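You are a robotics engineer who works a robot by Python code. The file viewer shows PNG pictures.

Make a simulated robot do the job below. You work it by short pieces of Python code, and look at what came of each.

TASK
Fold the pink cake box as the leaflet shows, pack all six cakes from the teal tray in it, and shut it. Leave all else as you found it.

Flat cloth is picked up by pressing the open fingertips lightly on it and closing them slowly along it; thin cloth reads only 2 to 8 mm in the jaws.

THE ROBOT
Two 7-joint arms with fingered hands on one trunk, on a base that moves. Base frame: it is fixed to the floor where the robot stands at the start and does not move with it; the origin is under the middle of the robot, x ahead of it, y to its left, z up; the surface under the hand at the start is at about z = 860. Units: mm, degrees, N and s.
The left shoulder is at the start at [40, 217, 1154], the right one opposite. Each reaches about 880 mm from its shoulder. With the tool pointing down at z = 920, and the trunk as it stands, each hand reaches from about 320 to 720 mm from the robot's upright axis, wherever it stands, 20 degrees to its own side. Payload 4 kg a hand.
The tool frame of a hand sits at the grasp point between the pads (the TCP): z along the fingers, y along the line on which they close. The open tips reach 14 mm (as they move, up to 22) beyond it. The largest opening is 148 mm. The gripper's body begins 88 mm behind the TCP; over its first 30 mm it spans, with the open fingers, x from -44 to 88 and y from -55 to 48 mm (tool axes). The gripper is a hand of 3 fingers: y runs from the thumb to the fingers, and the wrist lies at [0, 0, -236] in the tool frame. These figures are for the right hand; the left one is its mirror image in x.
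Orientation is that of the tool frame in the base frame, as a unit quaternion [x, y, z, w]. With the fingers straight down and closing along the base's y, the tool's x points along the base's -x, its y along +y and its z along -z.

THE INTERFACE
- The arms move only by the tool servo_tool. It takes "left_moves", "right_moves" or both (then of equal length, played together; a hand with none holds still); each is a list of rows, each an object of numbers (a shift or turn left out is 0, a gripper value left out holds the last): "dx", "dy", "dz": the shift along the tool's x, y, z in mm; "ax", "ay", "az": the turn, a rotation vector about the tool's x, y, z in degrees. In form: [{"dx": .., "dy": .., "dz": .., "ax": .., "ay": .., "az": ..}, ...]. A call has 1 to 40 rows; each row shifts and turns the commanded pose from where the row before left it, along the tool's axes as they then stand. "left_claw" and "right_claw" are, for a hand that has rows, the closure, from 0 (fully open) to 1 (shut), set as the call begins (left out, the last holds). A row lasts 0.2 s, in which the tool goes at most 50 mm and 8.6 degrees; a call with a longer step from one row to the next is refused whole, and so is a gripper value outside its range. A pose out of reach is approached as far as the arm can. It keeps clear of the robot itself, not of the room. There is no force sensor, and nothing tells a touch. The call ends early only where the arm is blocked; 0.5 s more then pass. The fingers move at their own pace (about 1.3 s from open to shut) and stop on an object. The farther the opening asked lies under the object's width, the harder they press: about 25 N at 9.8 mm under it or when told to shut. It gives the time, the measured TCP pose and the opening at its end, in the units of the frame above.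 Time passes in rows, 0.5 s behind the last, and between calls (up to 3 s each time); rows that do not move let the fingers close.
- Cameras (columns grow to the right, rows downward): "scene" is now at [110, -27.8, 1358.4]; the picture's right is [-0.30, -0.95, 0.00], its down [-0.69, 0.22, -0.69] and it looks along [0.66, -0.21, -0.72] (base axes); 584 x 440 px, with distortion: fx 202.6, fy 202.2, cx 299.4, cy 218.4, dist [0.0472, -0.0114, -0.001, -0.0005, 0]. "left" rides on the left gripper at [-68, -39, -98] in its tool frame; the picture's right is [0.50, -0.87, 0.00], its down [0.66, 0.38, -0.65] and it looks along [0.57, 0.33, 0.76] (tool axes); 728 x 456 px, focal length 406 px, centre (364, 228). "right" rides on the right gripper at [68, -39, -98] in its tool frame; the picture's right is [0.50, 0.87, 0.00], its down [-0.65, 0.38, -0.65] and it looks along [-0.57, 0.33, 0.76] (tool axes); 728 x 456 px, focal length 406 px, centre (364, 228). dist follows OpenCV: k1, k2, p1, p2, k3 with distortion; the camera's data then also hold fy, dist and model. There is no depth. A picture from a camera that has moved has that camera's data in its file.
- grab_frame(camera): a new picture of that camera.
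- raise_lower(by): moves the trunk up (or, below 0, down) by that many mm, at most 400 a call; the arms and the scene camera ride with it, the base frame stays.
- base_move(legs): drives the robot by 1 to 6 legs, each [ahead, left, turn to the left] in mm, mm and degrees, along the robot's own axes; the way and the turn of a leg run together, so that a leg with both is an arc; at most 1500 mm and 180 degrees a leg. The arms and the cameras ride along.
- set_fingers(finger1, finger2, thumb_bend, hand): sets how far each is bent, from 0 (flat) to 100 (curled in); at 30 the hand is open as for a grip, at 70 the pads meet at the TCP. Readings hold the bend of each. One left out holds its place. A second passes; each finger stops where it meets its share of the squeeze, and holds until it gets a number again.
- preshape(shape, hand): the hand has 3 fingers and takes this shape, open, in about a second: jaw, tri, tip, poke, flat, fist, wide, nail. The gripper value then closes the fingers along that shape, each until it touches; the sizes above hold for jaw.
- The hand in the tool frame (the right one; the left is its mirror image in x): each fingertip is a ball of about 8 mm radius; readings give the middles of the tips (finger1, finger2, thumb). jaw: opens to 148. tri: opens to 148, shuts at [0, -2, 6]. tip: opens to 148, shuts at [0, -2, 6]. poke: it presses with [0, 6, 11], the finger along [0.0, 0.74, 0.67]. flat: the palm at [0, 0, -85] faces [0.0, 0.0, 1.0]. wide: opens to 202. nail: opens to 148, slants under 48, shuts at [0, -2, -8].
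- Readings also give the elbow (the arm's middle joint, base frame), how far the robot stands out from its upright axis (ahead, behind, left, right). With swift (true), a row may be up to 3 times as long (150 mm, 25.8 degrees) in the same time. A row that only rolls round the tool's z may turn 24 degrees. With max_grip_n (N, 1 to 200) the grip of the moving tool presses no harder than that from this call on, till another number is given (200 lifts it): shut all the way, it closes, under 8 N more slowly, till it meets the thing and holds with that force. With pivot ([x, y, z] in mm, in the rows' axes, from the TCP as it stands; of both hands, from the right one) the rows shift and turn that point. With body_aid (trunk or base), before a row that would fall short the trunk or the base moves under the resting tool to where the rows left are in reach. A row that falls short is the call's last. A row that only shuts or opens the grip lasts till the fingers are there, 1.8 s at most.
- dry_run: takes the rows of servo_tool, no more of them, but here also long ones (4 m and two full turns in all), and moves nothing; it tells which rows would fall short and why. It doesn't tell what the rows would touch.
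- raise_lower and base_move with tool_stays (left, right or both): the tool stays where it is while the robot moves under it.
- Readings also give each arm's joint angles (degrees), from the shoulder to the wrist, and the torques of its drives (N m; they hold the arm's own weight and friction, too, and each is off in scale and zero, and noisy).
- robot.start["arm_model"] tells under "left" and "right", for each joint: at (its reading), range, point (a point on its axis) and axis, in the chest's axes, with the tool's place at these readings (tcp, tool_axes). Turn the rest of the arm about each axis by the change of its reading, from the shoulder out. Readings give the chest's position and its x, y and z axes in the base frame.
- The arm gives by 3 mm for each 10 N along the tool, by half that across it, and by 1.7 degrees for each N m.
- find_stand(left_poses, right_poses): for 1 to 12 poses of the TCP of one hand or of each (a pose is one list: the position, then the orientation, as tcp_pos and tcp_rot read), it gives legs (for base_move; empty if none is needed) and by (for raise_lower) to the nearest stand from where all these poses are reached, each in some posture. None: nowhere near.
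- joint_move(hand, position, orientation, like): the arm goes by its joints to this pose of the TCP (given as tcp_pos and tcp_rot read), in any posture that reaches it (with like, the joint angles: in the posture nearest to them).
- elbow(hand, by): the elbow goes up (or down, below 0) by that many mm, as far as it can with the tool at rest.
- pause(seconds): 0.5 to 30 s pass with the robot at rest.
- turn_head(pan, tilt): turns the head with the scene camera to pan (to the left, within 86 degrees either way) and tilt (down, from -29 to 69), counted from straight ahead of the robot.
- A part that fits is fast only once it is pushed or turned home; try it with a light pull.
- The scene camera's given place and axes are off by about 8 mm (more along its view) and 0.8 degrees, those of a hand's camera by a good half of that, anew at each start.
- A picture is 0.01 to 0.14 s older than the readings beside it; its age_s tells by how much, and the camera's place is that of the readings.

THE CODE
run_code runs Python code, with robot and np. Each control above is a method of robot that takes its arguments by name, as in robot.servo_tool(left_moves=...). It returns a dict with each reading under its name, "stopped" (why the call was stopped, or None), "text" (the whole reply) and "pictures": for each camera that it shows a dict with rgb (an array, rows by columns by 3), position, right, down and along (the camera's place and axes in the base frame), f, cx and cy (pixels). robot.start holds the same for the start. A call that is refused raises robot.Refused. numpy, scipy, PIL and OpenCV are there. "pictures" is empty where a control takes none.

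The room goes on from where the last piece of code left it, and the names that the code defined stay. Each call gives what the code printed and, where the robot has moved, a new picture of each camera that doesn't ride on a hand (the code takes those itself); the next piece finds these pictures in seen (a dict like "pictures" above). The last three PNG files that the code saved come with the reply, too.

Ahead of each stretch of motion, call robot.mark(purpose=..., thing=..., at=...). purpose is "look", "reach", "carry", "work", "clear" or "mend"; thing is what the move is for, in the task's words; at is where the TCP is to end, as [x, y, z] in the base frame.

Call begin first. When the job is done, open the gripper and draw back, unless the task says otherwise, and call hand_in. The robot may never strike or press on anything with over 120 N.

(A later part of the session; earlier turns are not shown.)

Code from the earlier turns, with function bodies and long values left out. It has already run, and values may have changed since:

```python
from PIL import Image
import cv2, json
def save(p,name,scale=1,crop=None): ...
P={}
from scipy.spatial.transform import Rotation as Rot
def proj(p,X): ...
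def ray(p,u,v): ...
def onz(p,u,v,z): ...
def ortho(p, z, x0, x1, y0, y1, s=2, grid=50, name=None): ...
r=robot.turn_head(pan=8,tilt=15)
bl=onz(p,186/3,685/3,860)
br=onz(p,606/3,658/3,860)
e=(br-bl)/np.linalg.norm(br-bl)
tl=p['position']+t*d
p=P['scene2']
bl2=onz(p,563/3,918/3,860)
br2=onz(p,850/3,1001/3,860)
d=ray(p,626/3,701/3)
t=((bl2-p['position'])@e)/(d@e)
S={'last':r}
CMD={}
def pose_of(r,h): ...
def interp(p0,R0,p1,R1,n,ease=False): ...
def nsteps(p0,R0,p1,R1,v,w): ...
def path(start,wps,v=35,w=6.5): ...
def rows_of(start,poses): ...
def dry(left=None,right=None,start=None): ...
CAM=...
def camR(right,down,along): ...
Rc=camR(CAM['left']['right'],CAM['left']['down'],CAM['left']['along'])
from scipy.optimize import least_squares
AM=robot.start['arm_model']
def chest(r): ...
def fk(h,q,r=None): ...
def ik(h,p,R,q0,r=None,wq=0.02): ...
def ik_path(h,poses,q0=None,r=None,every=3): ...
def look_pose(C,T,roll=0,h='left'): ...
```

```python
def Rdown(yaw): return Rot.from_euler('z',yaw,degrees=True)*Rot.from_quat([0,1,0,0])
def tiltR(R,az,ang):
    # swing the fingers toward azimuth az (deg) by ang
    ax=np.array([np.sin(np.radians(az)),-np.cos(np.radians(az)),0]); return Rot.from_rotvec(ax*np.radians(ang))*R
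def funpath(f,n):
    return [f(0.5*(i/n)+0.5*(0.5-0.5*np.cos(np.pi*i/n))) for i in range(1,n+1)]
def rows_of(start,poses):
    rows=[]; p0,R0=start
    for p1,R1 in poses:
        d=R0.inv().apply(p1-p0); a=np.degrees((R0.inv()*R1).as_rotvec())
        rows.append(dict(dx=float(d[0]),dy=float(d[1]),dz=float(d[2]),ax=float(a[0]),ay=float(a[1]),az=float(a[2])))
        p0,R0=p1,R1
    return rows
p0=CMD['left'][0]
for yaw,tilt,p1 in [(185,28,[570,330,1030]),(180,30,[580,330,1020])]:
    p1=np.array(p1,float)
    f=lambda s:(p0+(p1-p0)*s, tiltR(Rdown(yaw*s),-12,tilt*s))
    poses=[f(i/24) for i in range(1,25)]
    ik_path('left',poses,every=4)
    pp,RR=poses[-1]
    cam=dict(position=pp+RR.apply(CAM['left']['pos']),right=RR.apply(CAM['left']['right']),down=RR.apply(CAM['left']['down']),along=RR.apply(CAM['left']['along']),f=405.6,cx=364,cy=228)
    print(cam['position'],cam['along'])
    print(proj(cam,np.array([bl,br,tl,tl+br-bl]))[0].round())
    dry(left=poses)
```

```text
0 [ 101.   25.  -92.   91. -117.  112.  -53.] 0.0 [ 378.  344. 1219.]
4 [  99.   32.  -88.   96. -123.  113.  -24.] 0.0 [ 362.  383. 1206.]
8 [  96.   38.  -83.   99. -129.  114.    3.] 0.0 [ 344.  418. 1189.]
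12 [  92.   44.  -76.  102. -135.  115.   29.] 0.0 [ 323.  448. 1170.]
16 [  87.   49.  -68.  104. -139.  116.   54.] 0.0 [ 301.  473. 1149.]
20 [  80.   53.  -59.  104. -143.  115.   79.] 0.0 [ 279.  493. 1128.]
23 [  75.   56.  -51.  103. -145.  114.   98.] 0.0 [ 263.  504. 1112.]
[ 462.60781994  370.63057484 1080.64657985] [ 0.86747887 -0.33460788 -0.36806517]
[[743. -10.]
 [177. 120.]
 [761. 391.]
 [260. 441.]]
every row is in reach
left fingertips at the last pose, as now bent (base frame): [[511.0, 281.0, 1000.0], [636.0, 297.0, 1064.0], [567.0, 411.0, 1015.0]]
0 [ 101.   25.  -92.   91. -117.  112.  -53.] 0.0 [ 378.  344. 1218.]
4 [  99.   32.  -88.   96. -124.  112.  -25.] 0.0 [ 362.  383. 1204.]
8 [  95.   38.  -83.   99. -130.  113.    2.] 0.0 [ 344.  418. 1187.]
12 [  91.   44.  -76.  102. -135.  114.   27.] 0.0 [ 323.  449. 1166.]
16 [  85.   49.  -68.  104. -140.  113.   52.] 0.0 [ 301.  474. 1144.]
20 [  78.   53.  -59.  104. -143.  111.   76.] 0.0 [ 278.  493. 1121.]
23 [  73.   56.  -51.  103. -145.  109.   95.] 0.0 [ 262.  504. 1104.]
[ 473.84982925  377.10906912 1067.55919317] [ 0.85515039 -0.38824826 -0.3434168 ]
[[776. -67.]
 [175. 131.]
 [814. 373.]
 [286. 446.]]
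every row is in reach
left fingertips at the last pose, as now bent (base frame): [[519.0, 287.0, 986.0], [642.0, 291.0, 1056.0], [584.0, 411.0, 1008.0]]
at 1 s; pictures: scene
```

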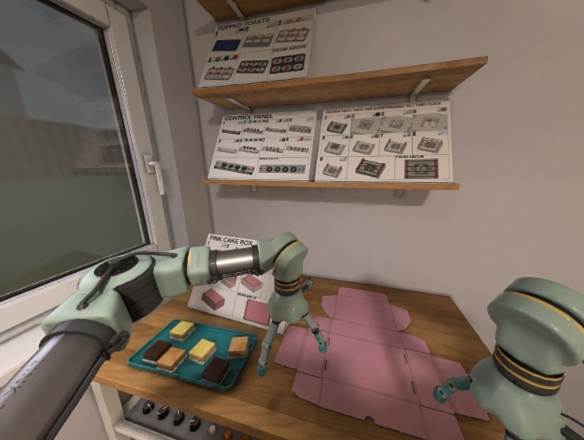

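```python
print('wall foot',onz(P['scene'],385/3,1135/3,0),onz(P['scene'],325/3,1315/3,0), onz(P['scene'],1260/3,705/3,0))
def camof(h,pp,RR):
    c=CAM[h]
    return dict(position=pp+RR.apply(c['pos']),right=RR.apply(c['right']),down=RR.apply(c['down']),along=RR.apply(c['along']),f=405.6,cx=364,cy=228)
p1=np.array([535,320,1030.])
f=lambda s:(p0+(p1-p0)*s, tiltR(Rdown(196*s),-12,25*s*s))
poses=[f(i/26) for i in range(1,27)]
print(proj(camof('left',*poses[-1]),np.array([bl,br,tl,tl+br-bl]))[0].round())
LOG=[]; PICS=[]
def brief(r):
    for h in ['left','right']:
        p,R=pose_of(r,h); cp,cR=CMD[h]
        print(h,p,'err',(p-cp).round(1),np.degrees((R*cR.inv()).as_rotvec()).round(1),'w',r[h+'_width'],'bend',r[h+'_bend'],'q',np.round(r[h+'_joint angles']).astype(int).tolist())
    if r['stopped']: print('STOPPED',r['stopped'])
def go(left=None,right=None,quiet=False,**kw):
    n=max(len(left or []),len(right or []))
    for i in range(0,n,40):
        k=dict(kw); m=min(40,n-i); new={}
        for h,ps in (('left',left),('right',right)):
            if ps:
                ps=list(ps)+[ps[-1]]*(n-len(ps)); seg=ps[i:i+m]
                k[h+'_moves']=rows_of(CMD[h],seg); new[h]=seg[-1]
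        r=robot.servo_tool(**k); CMD.update(new); S['last']=r; LOG.append(r)
        if r['stopped']:
            print(r['text'][:600])
            for h in new: CMD[h]=pose_of(r,h)
            break
    if not quiet: brief(r)
    return r
def grab(c,name=None,scale=2):
    rr=robot.grab_frame(camera=c); p=dict(rr['pictures'][c]); p['cam']=c; p['r']=S['last']; PICS.append(p); p['id']=len(PICS)-1
    if name: save(p,name,scale)
    print('pic',c,p['id']); return p
for c in ['scene','left','right']:
    q=dict(P[c]); q['cam']=c; q['r']=robot.start; q['id']=len(PICS); PICS.append(q)
q=dict(P['scene2']); q['cam']='scene'; q['r']=S['last']; q['id']=len(PICS); PICS.append(q)
robot.mark(purpose="look",thing="leaflet",at=p1.tolist())
go(left=poses[:19]); grab('left','a.png')
go(left=poses[19:]); grab('left','b.png')
```

```text
wall foot [528.4150839  764.51704327   0.        ] [317.27229896 794.46833615   0.        ] [  861.74772029 -1344.99997983     0.        ]
[[690. 108.]
 [194. 123.]
 [669. 439.]
 [218. 445.]]
left [ 531.1  259.  1023.2] err [-0.2  0.3  1.8] [0.1 0.  0.1] w 147.8 bend [30.0, 30.0, 30.0] q [90, 49, -71, 104, -137, 122, 65]
right [ 375.2 -253.6 1002.4] err [ 0.4 -0.4  0.1] [-0.1 -0.   0. ] w 147.9 bend [30.0, 30.0, 30.0] q [95, 56, -77, 128, -122, 126, 119]
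pic left 4
left [ 534.5  320.9 1031.6] err [-0.5  0.9  1.6] [-0.2 -0.2 -0.2] w 147.8 bend [30.0, 30.0, 30.0] q [76, 58, -52, 111, -143, 118, 112]
right [ 375.1 -253.2 1002.5] err [0.3 0.  0.2] [-0.1 -0.   0. ] w 147.9 bend [30.0, 30.0, 30.0] q [95, 56, -77, 128, -122, 126, 119]
pic left 5
at 8 s; pictures: scene, a.png, b.png
```

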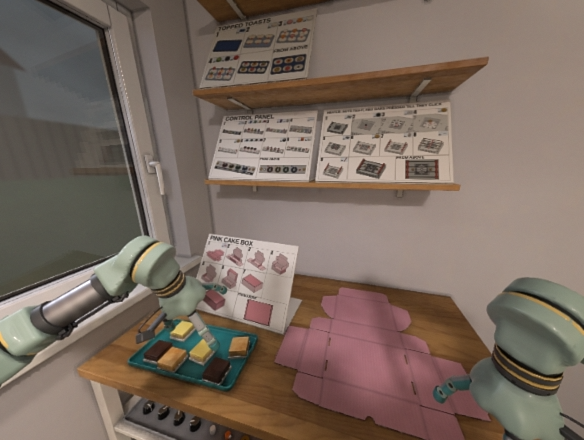

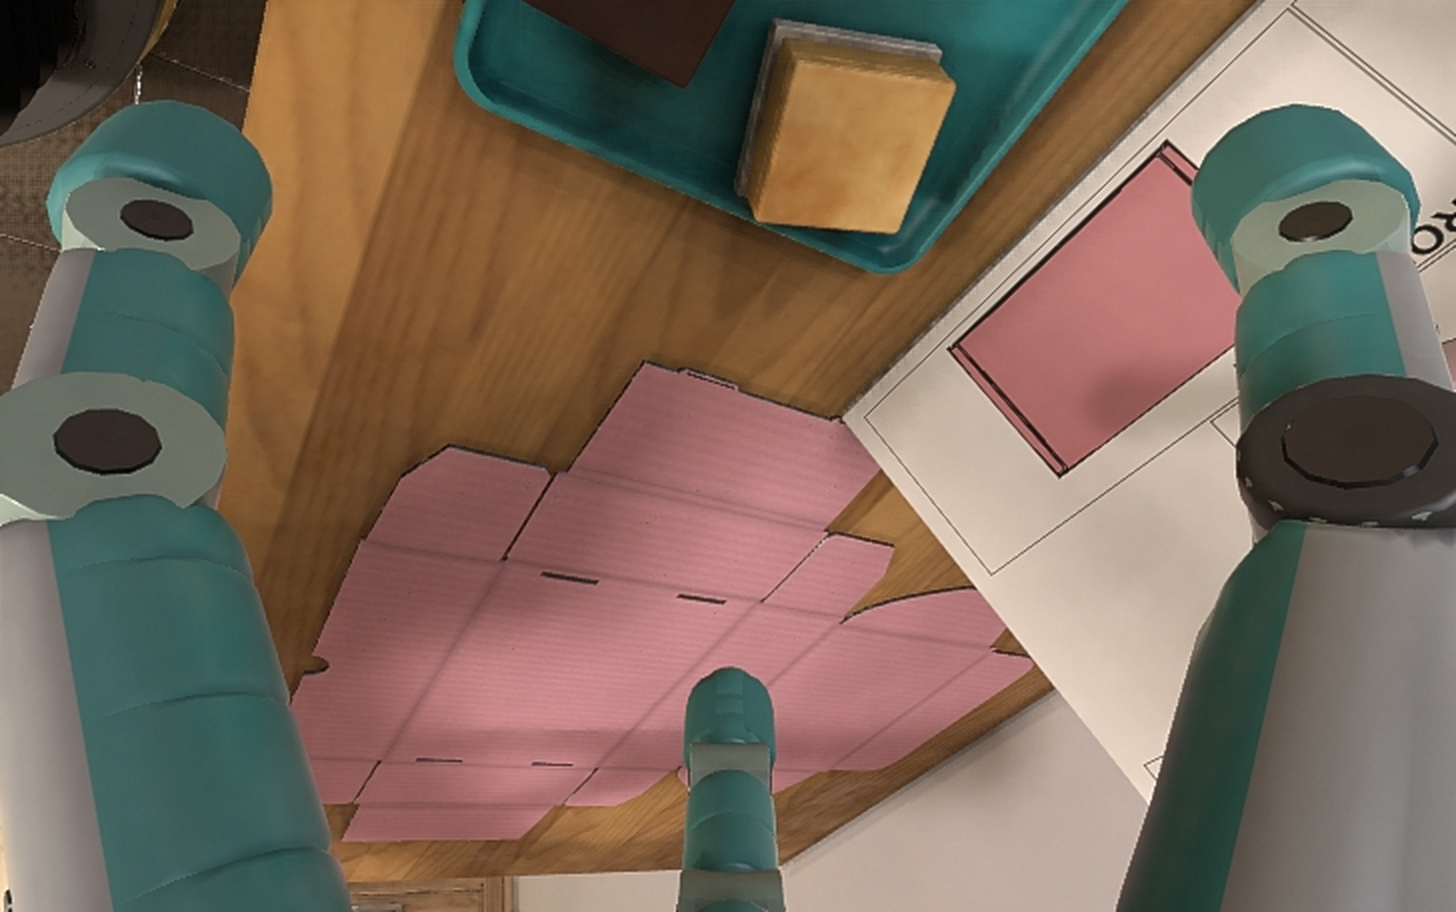

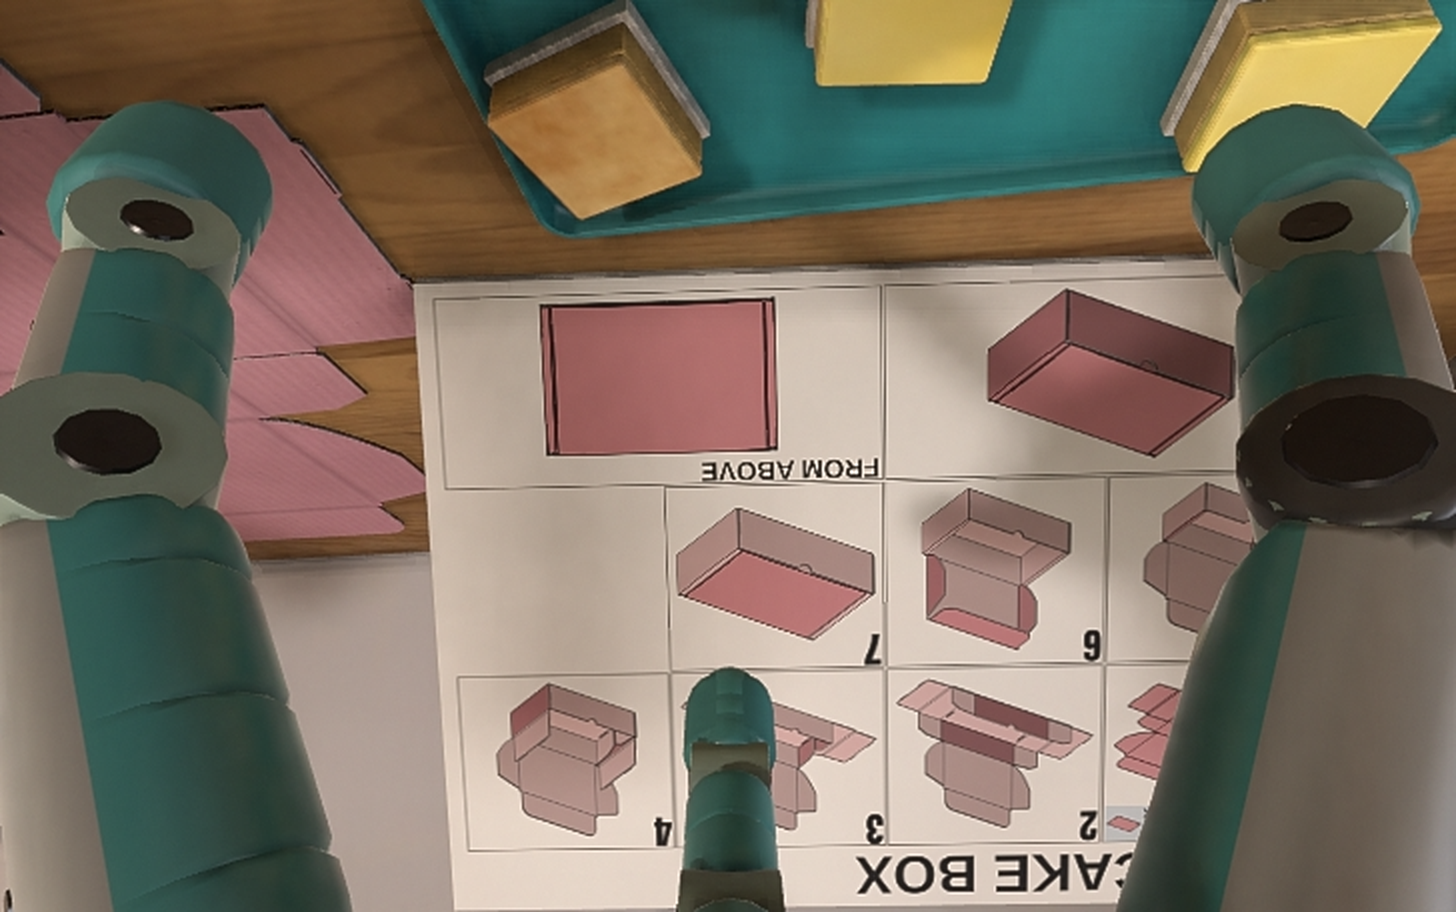

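```python
im=Image.fromarray(PICS[5]['rgb']).crop((220,230,640,440)).rotate(180)
im.resize((im.width*4,im.height*4),Image.LANCZOS).save('a.png')
acc=np.mean([robot.grab_frame(camera='scene')['pictures']['scene']['rgb'].astype(float) for _ in range(6)],0)
p=grab('scene'); p['rgb']=acc.astype('u1')
save(p,'b.png',12,(185,228,305,335))
save(PICS[4],'c.png',5,(170,160,470,340))
```

```text
pic scene 6
at 8 s; pictures: a.png, b.png, c.png
```

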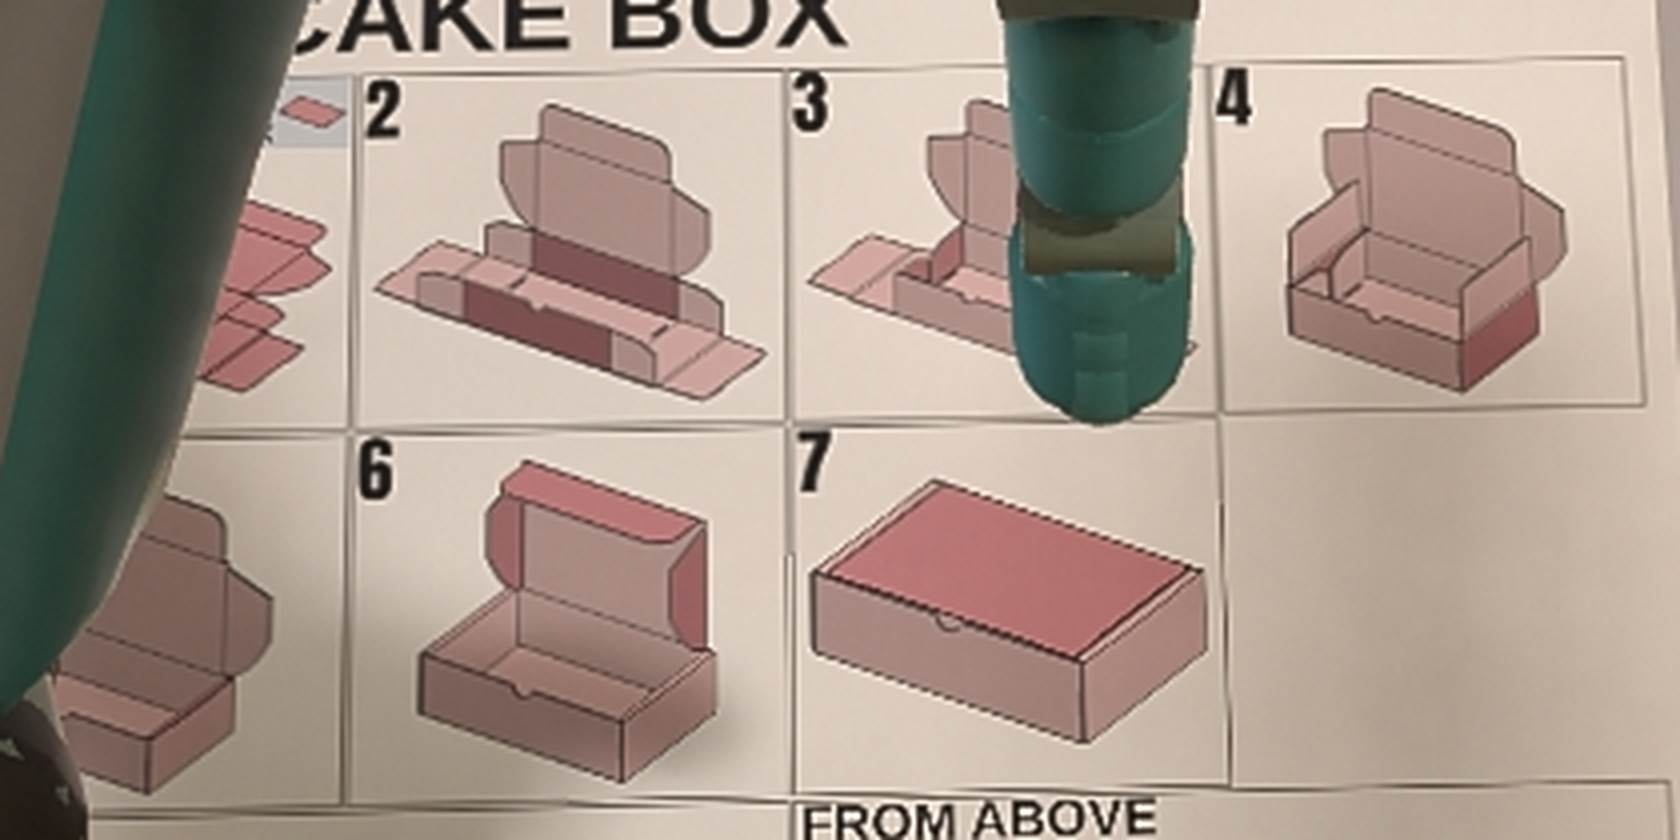

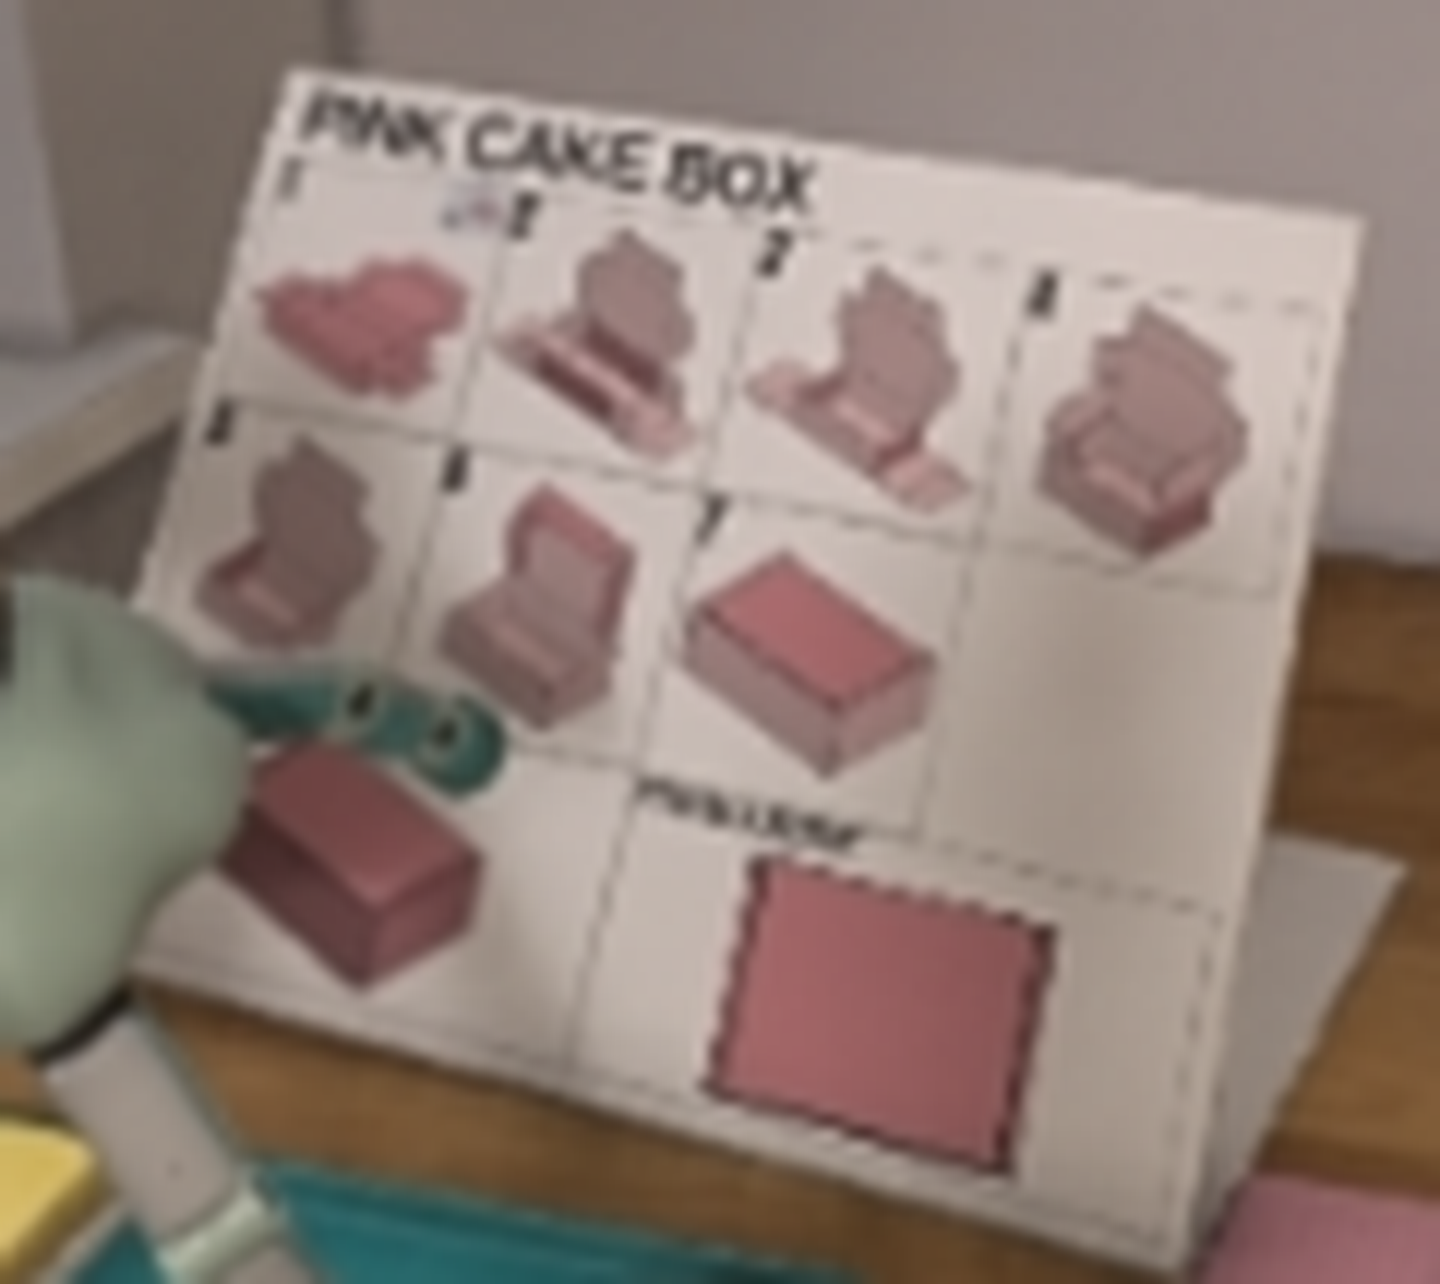

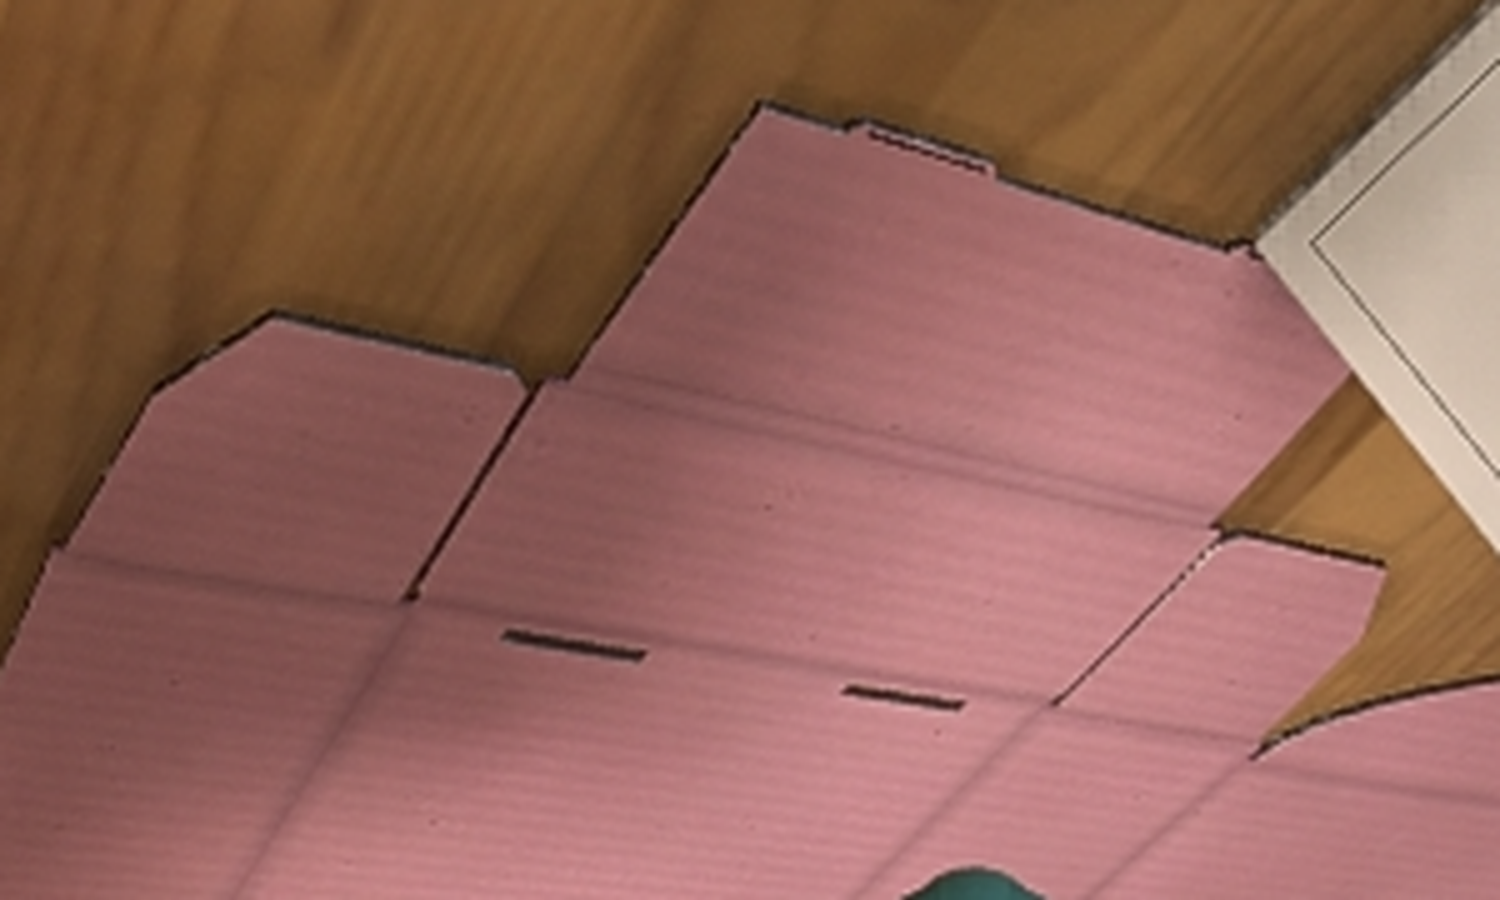

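```python
def zoom(p,box,s,name,step=20,pts=None,lines=None,gamma=1.0):
    x0,y0,x1,y1=box
    M=np.array([[s,0,-(x0)*s],[0,s,-(y0)*s]],float)
    im=cv2.warpAffine(p['rgb'],M,(int((x1-x0)*s),int((y1-y0)*s)),flags=cv2.INTER_CUBIC)
    if gamma!=1: im=(255*(im/255.)**gamma).astype('u1')
    im=np.ascontiguousarray(im)
    if step:
        for x in range(int(np.ceil(x0/step)*step),x1,step):
            cv2.putText(im,str(x),(int((x-x0)*s)-12,12),0,0.42,(255,255,0),1)
            for y in range(int(np.ceil(y0/step)*step),y1,step):
                cv2.drawMarker(im,(int((x-x0)*s),int((y-y0)*s)),(255,255,0),0,5,1)
        for y in range(int(np.ceil(y0/step)*step),y1,step): cv2.putText(im,str(y),(0,int((y-y0)*s)+4),0,0.42,(255,255,0),1)
    if pts is not None:
        for u,v in pts: cv2.circle(im,(int((u-x0)*s),int((v-y0)*s)),3,(0,255,0),1)
    if lines is not None:
        for L in lines:
            L=np.asarray(L); 
            if np.abs(L).max()<5000: cv2.polylines(im,[((L-[x0,y0])*s*16).astype(np.int32)],False,(0,255,255),1,cv2.LINE_AA,4)
    if name: Image.fromarray(im).save(name)
    return im
zoom(PICS[2],(90,130,390,400),5,'a.png',gamma=0.7)
zoom(PICS[2],(320,220,600,456),5,'b.png',gamma=0.7)
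zoom(PICS[4],(130,170,530,440),4,'c.png',gamma=0.8)
```

```text
at 8 s; pictures: a.png, b.png, c.png
```

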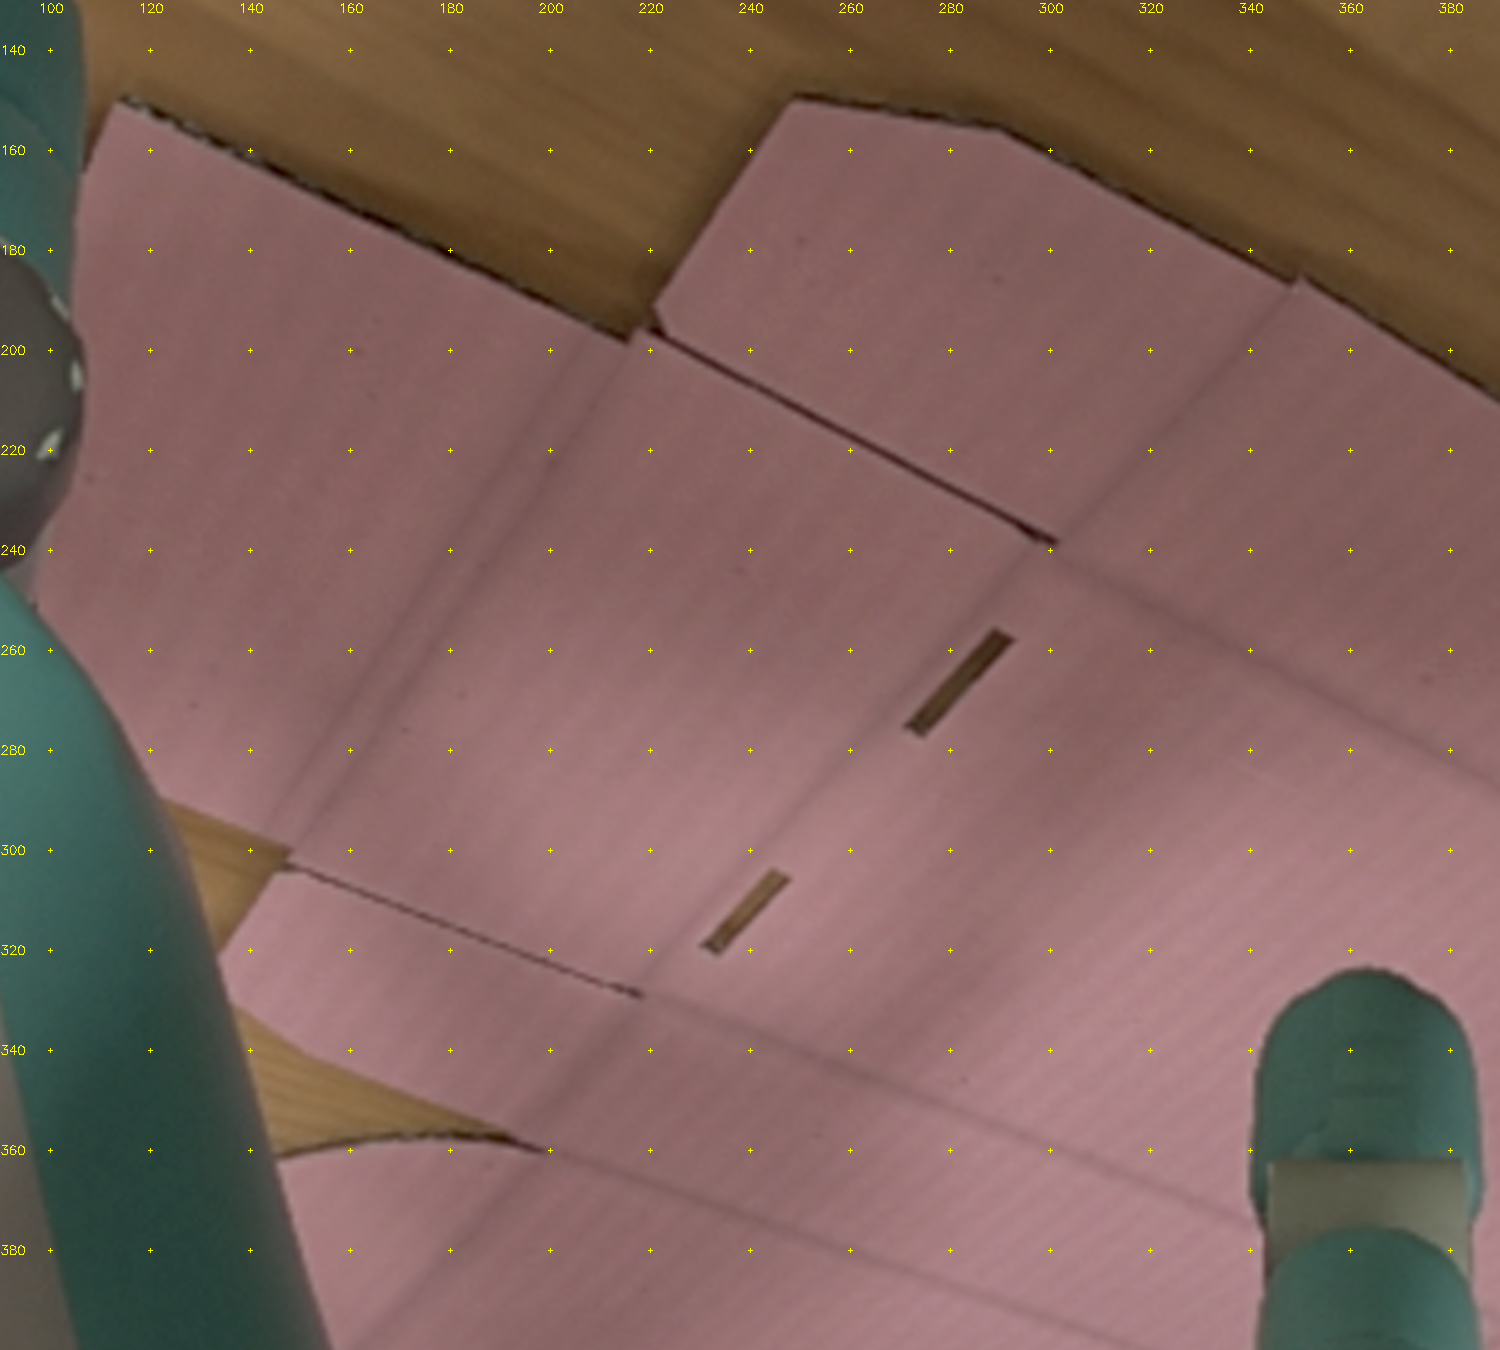

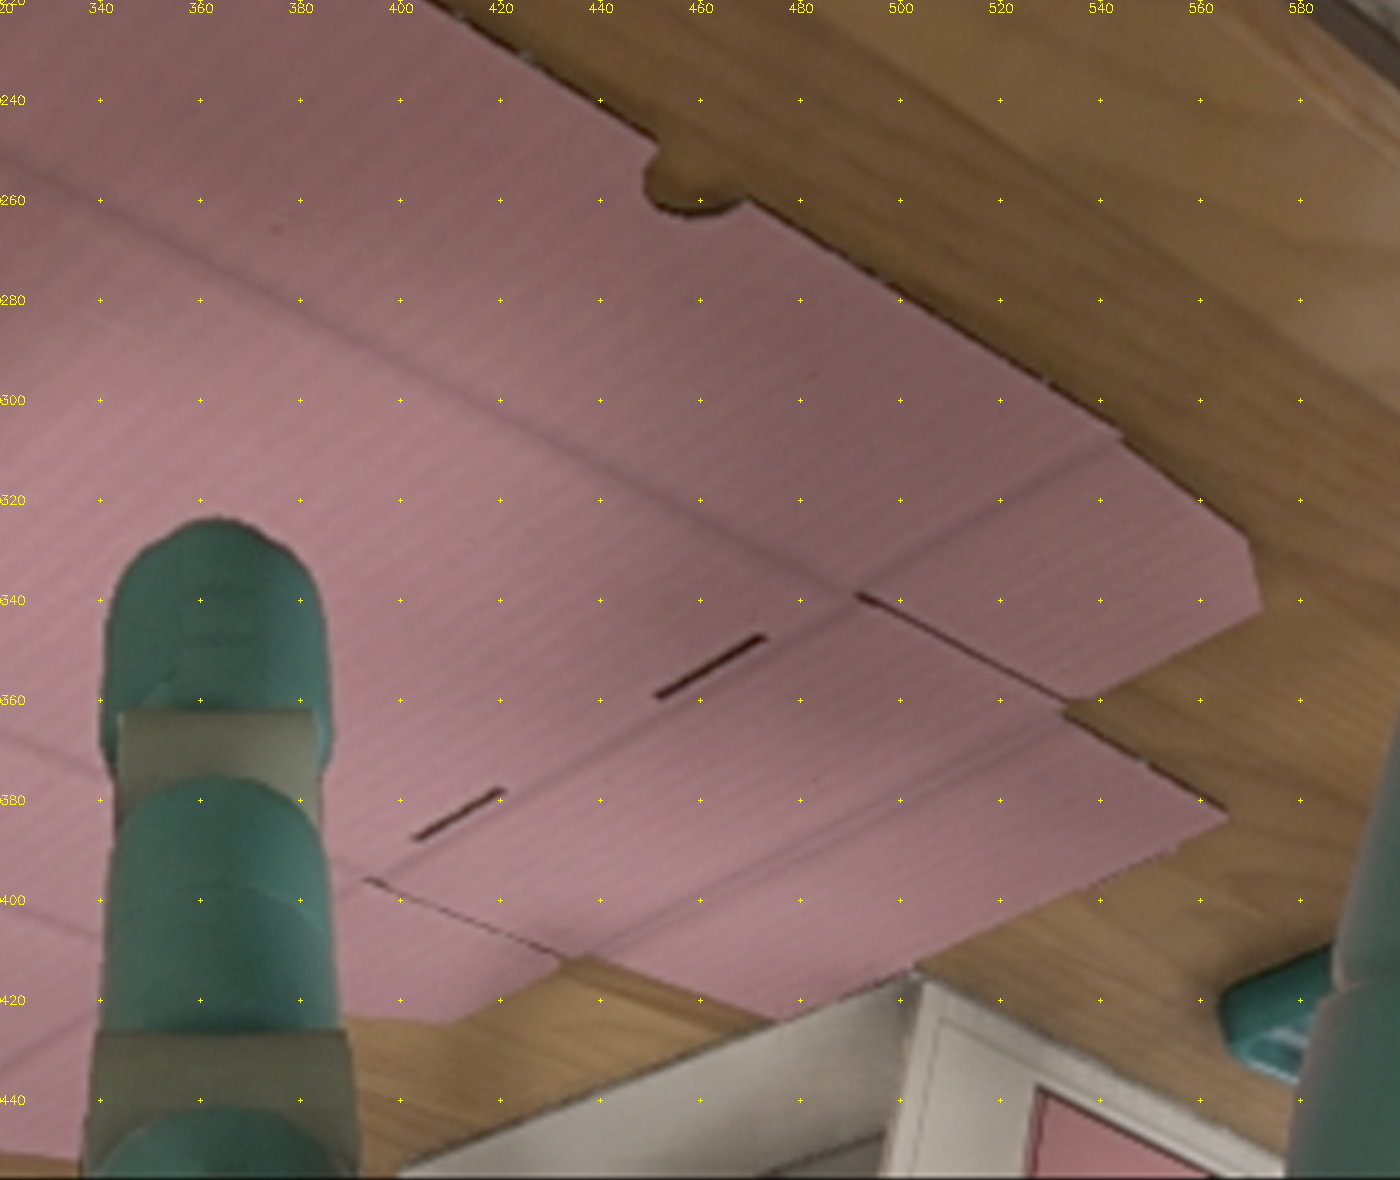

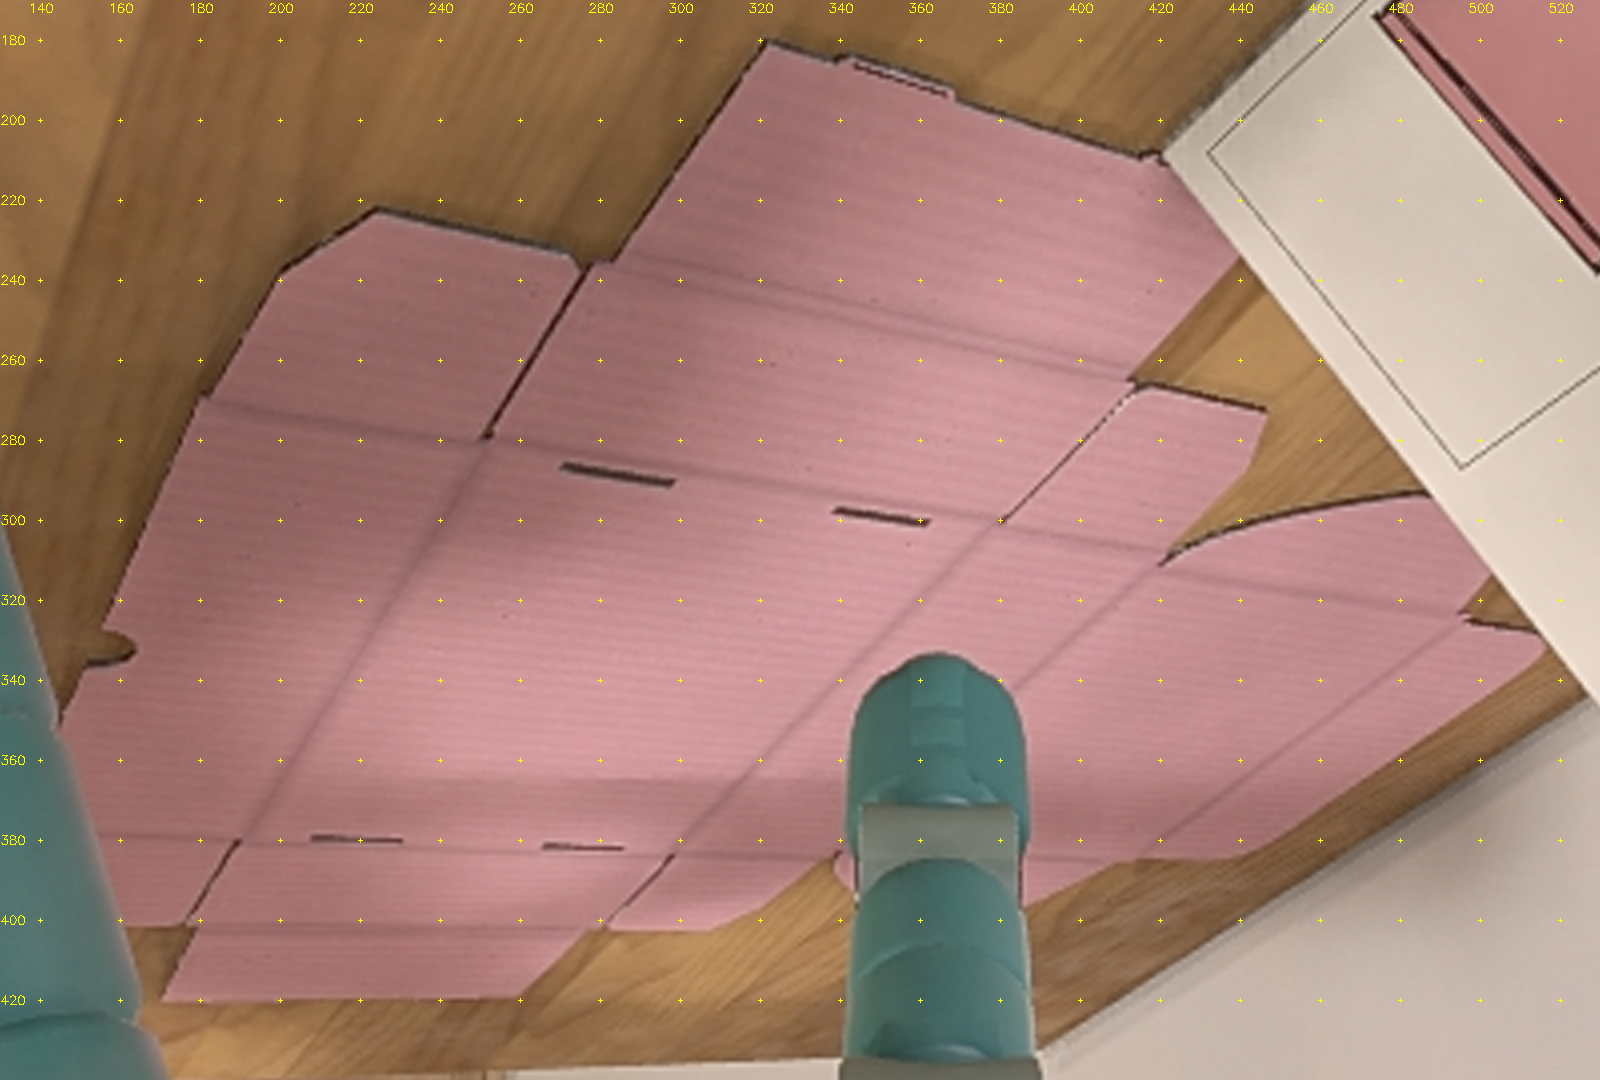

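```python
zoom(PICS[0],(170,145,410,275),7,'a.png',step=10,gamma=0.8)
zoom(PICS[6],(260,275,510,440),6,'b.png',step=10,gamma=0.8)
zoom(PICS[5],(0,0,380,290),4,'c.png',gamma=0.8)
```

```text
at 8 s; pictures: a.png, b.png, c.png
```

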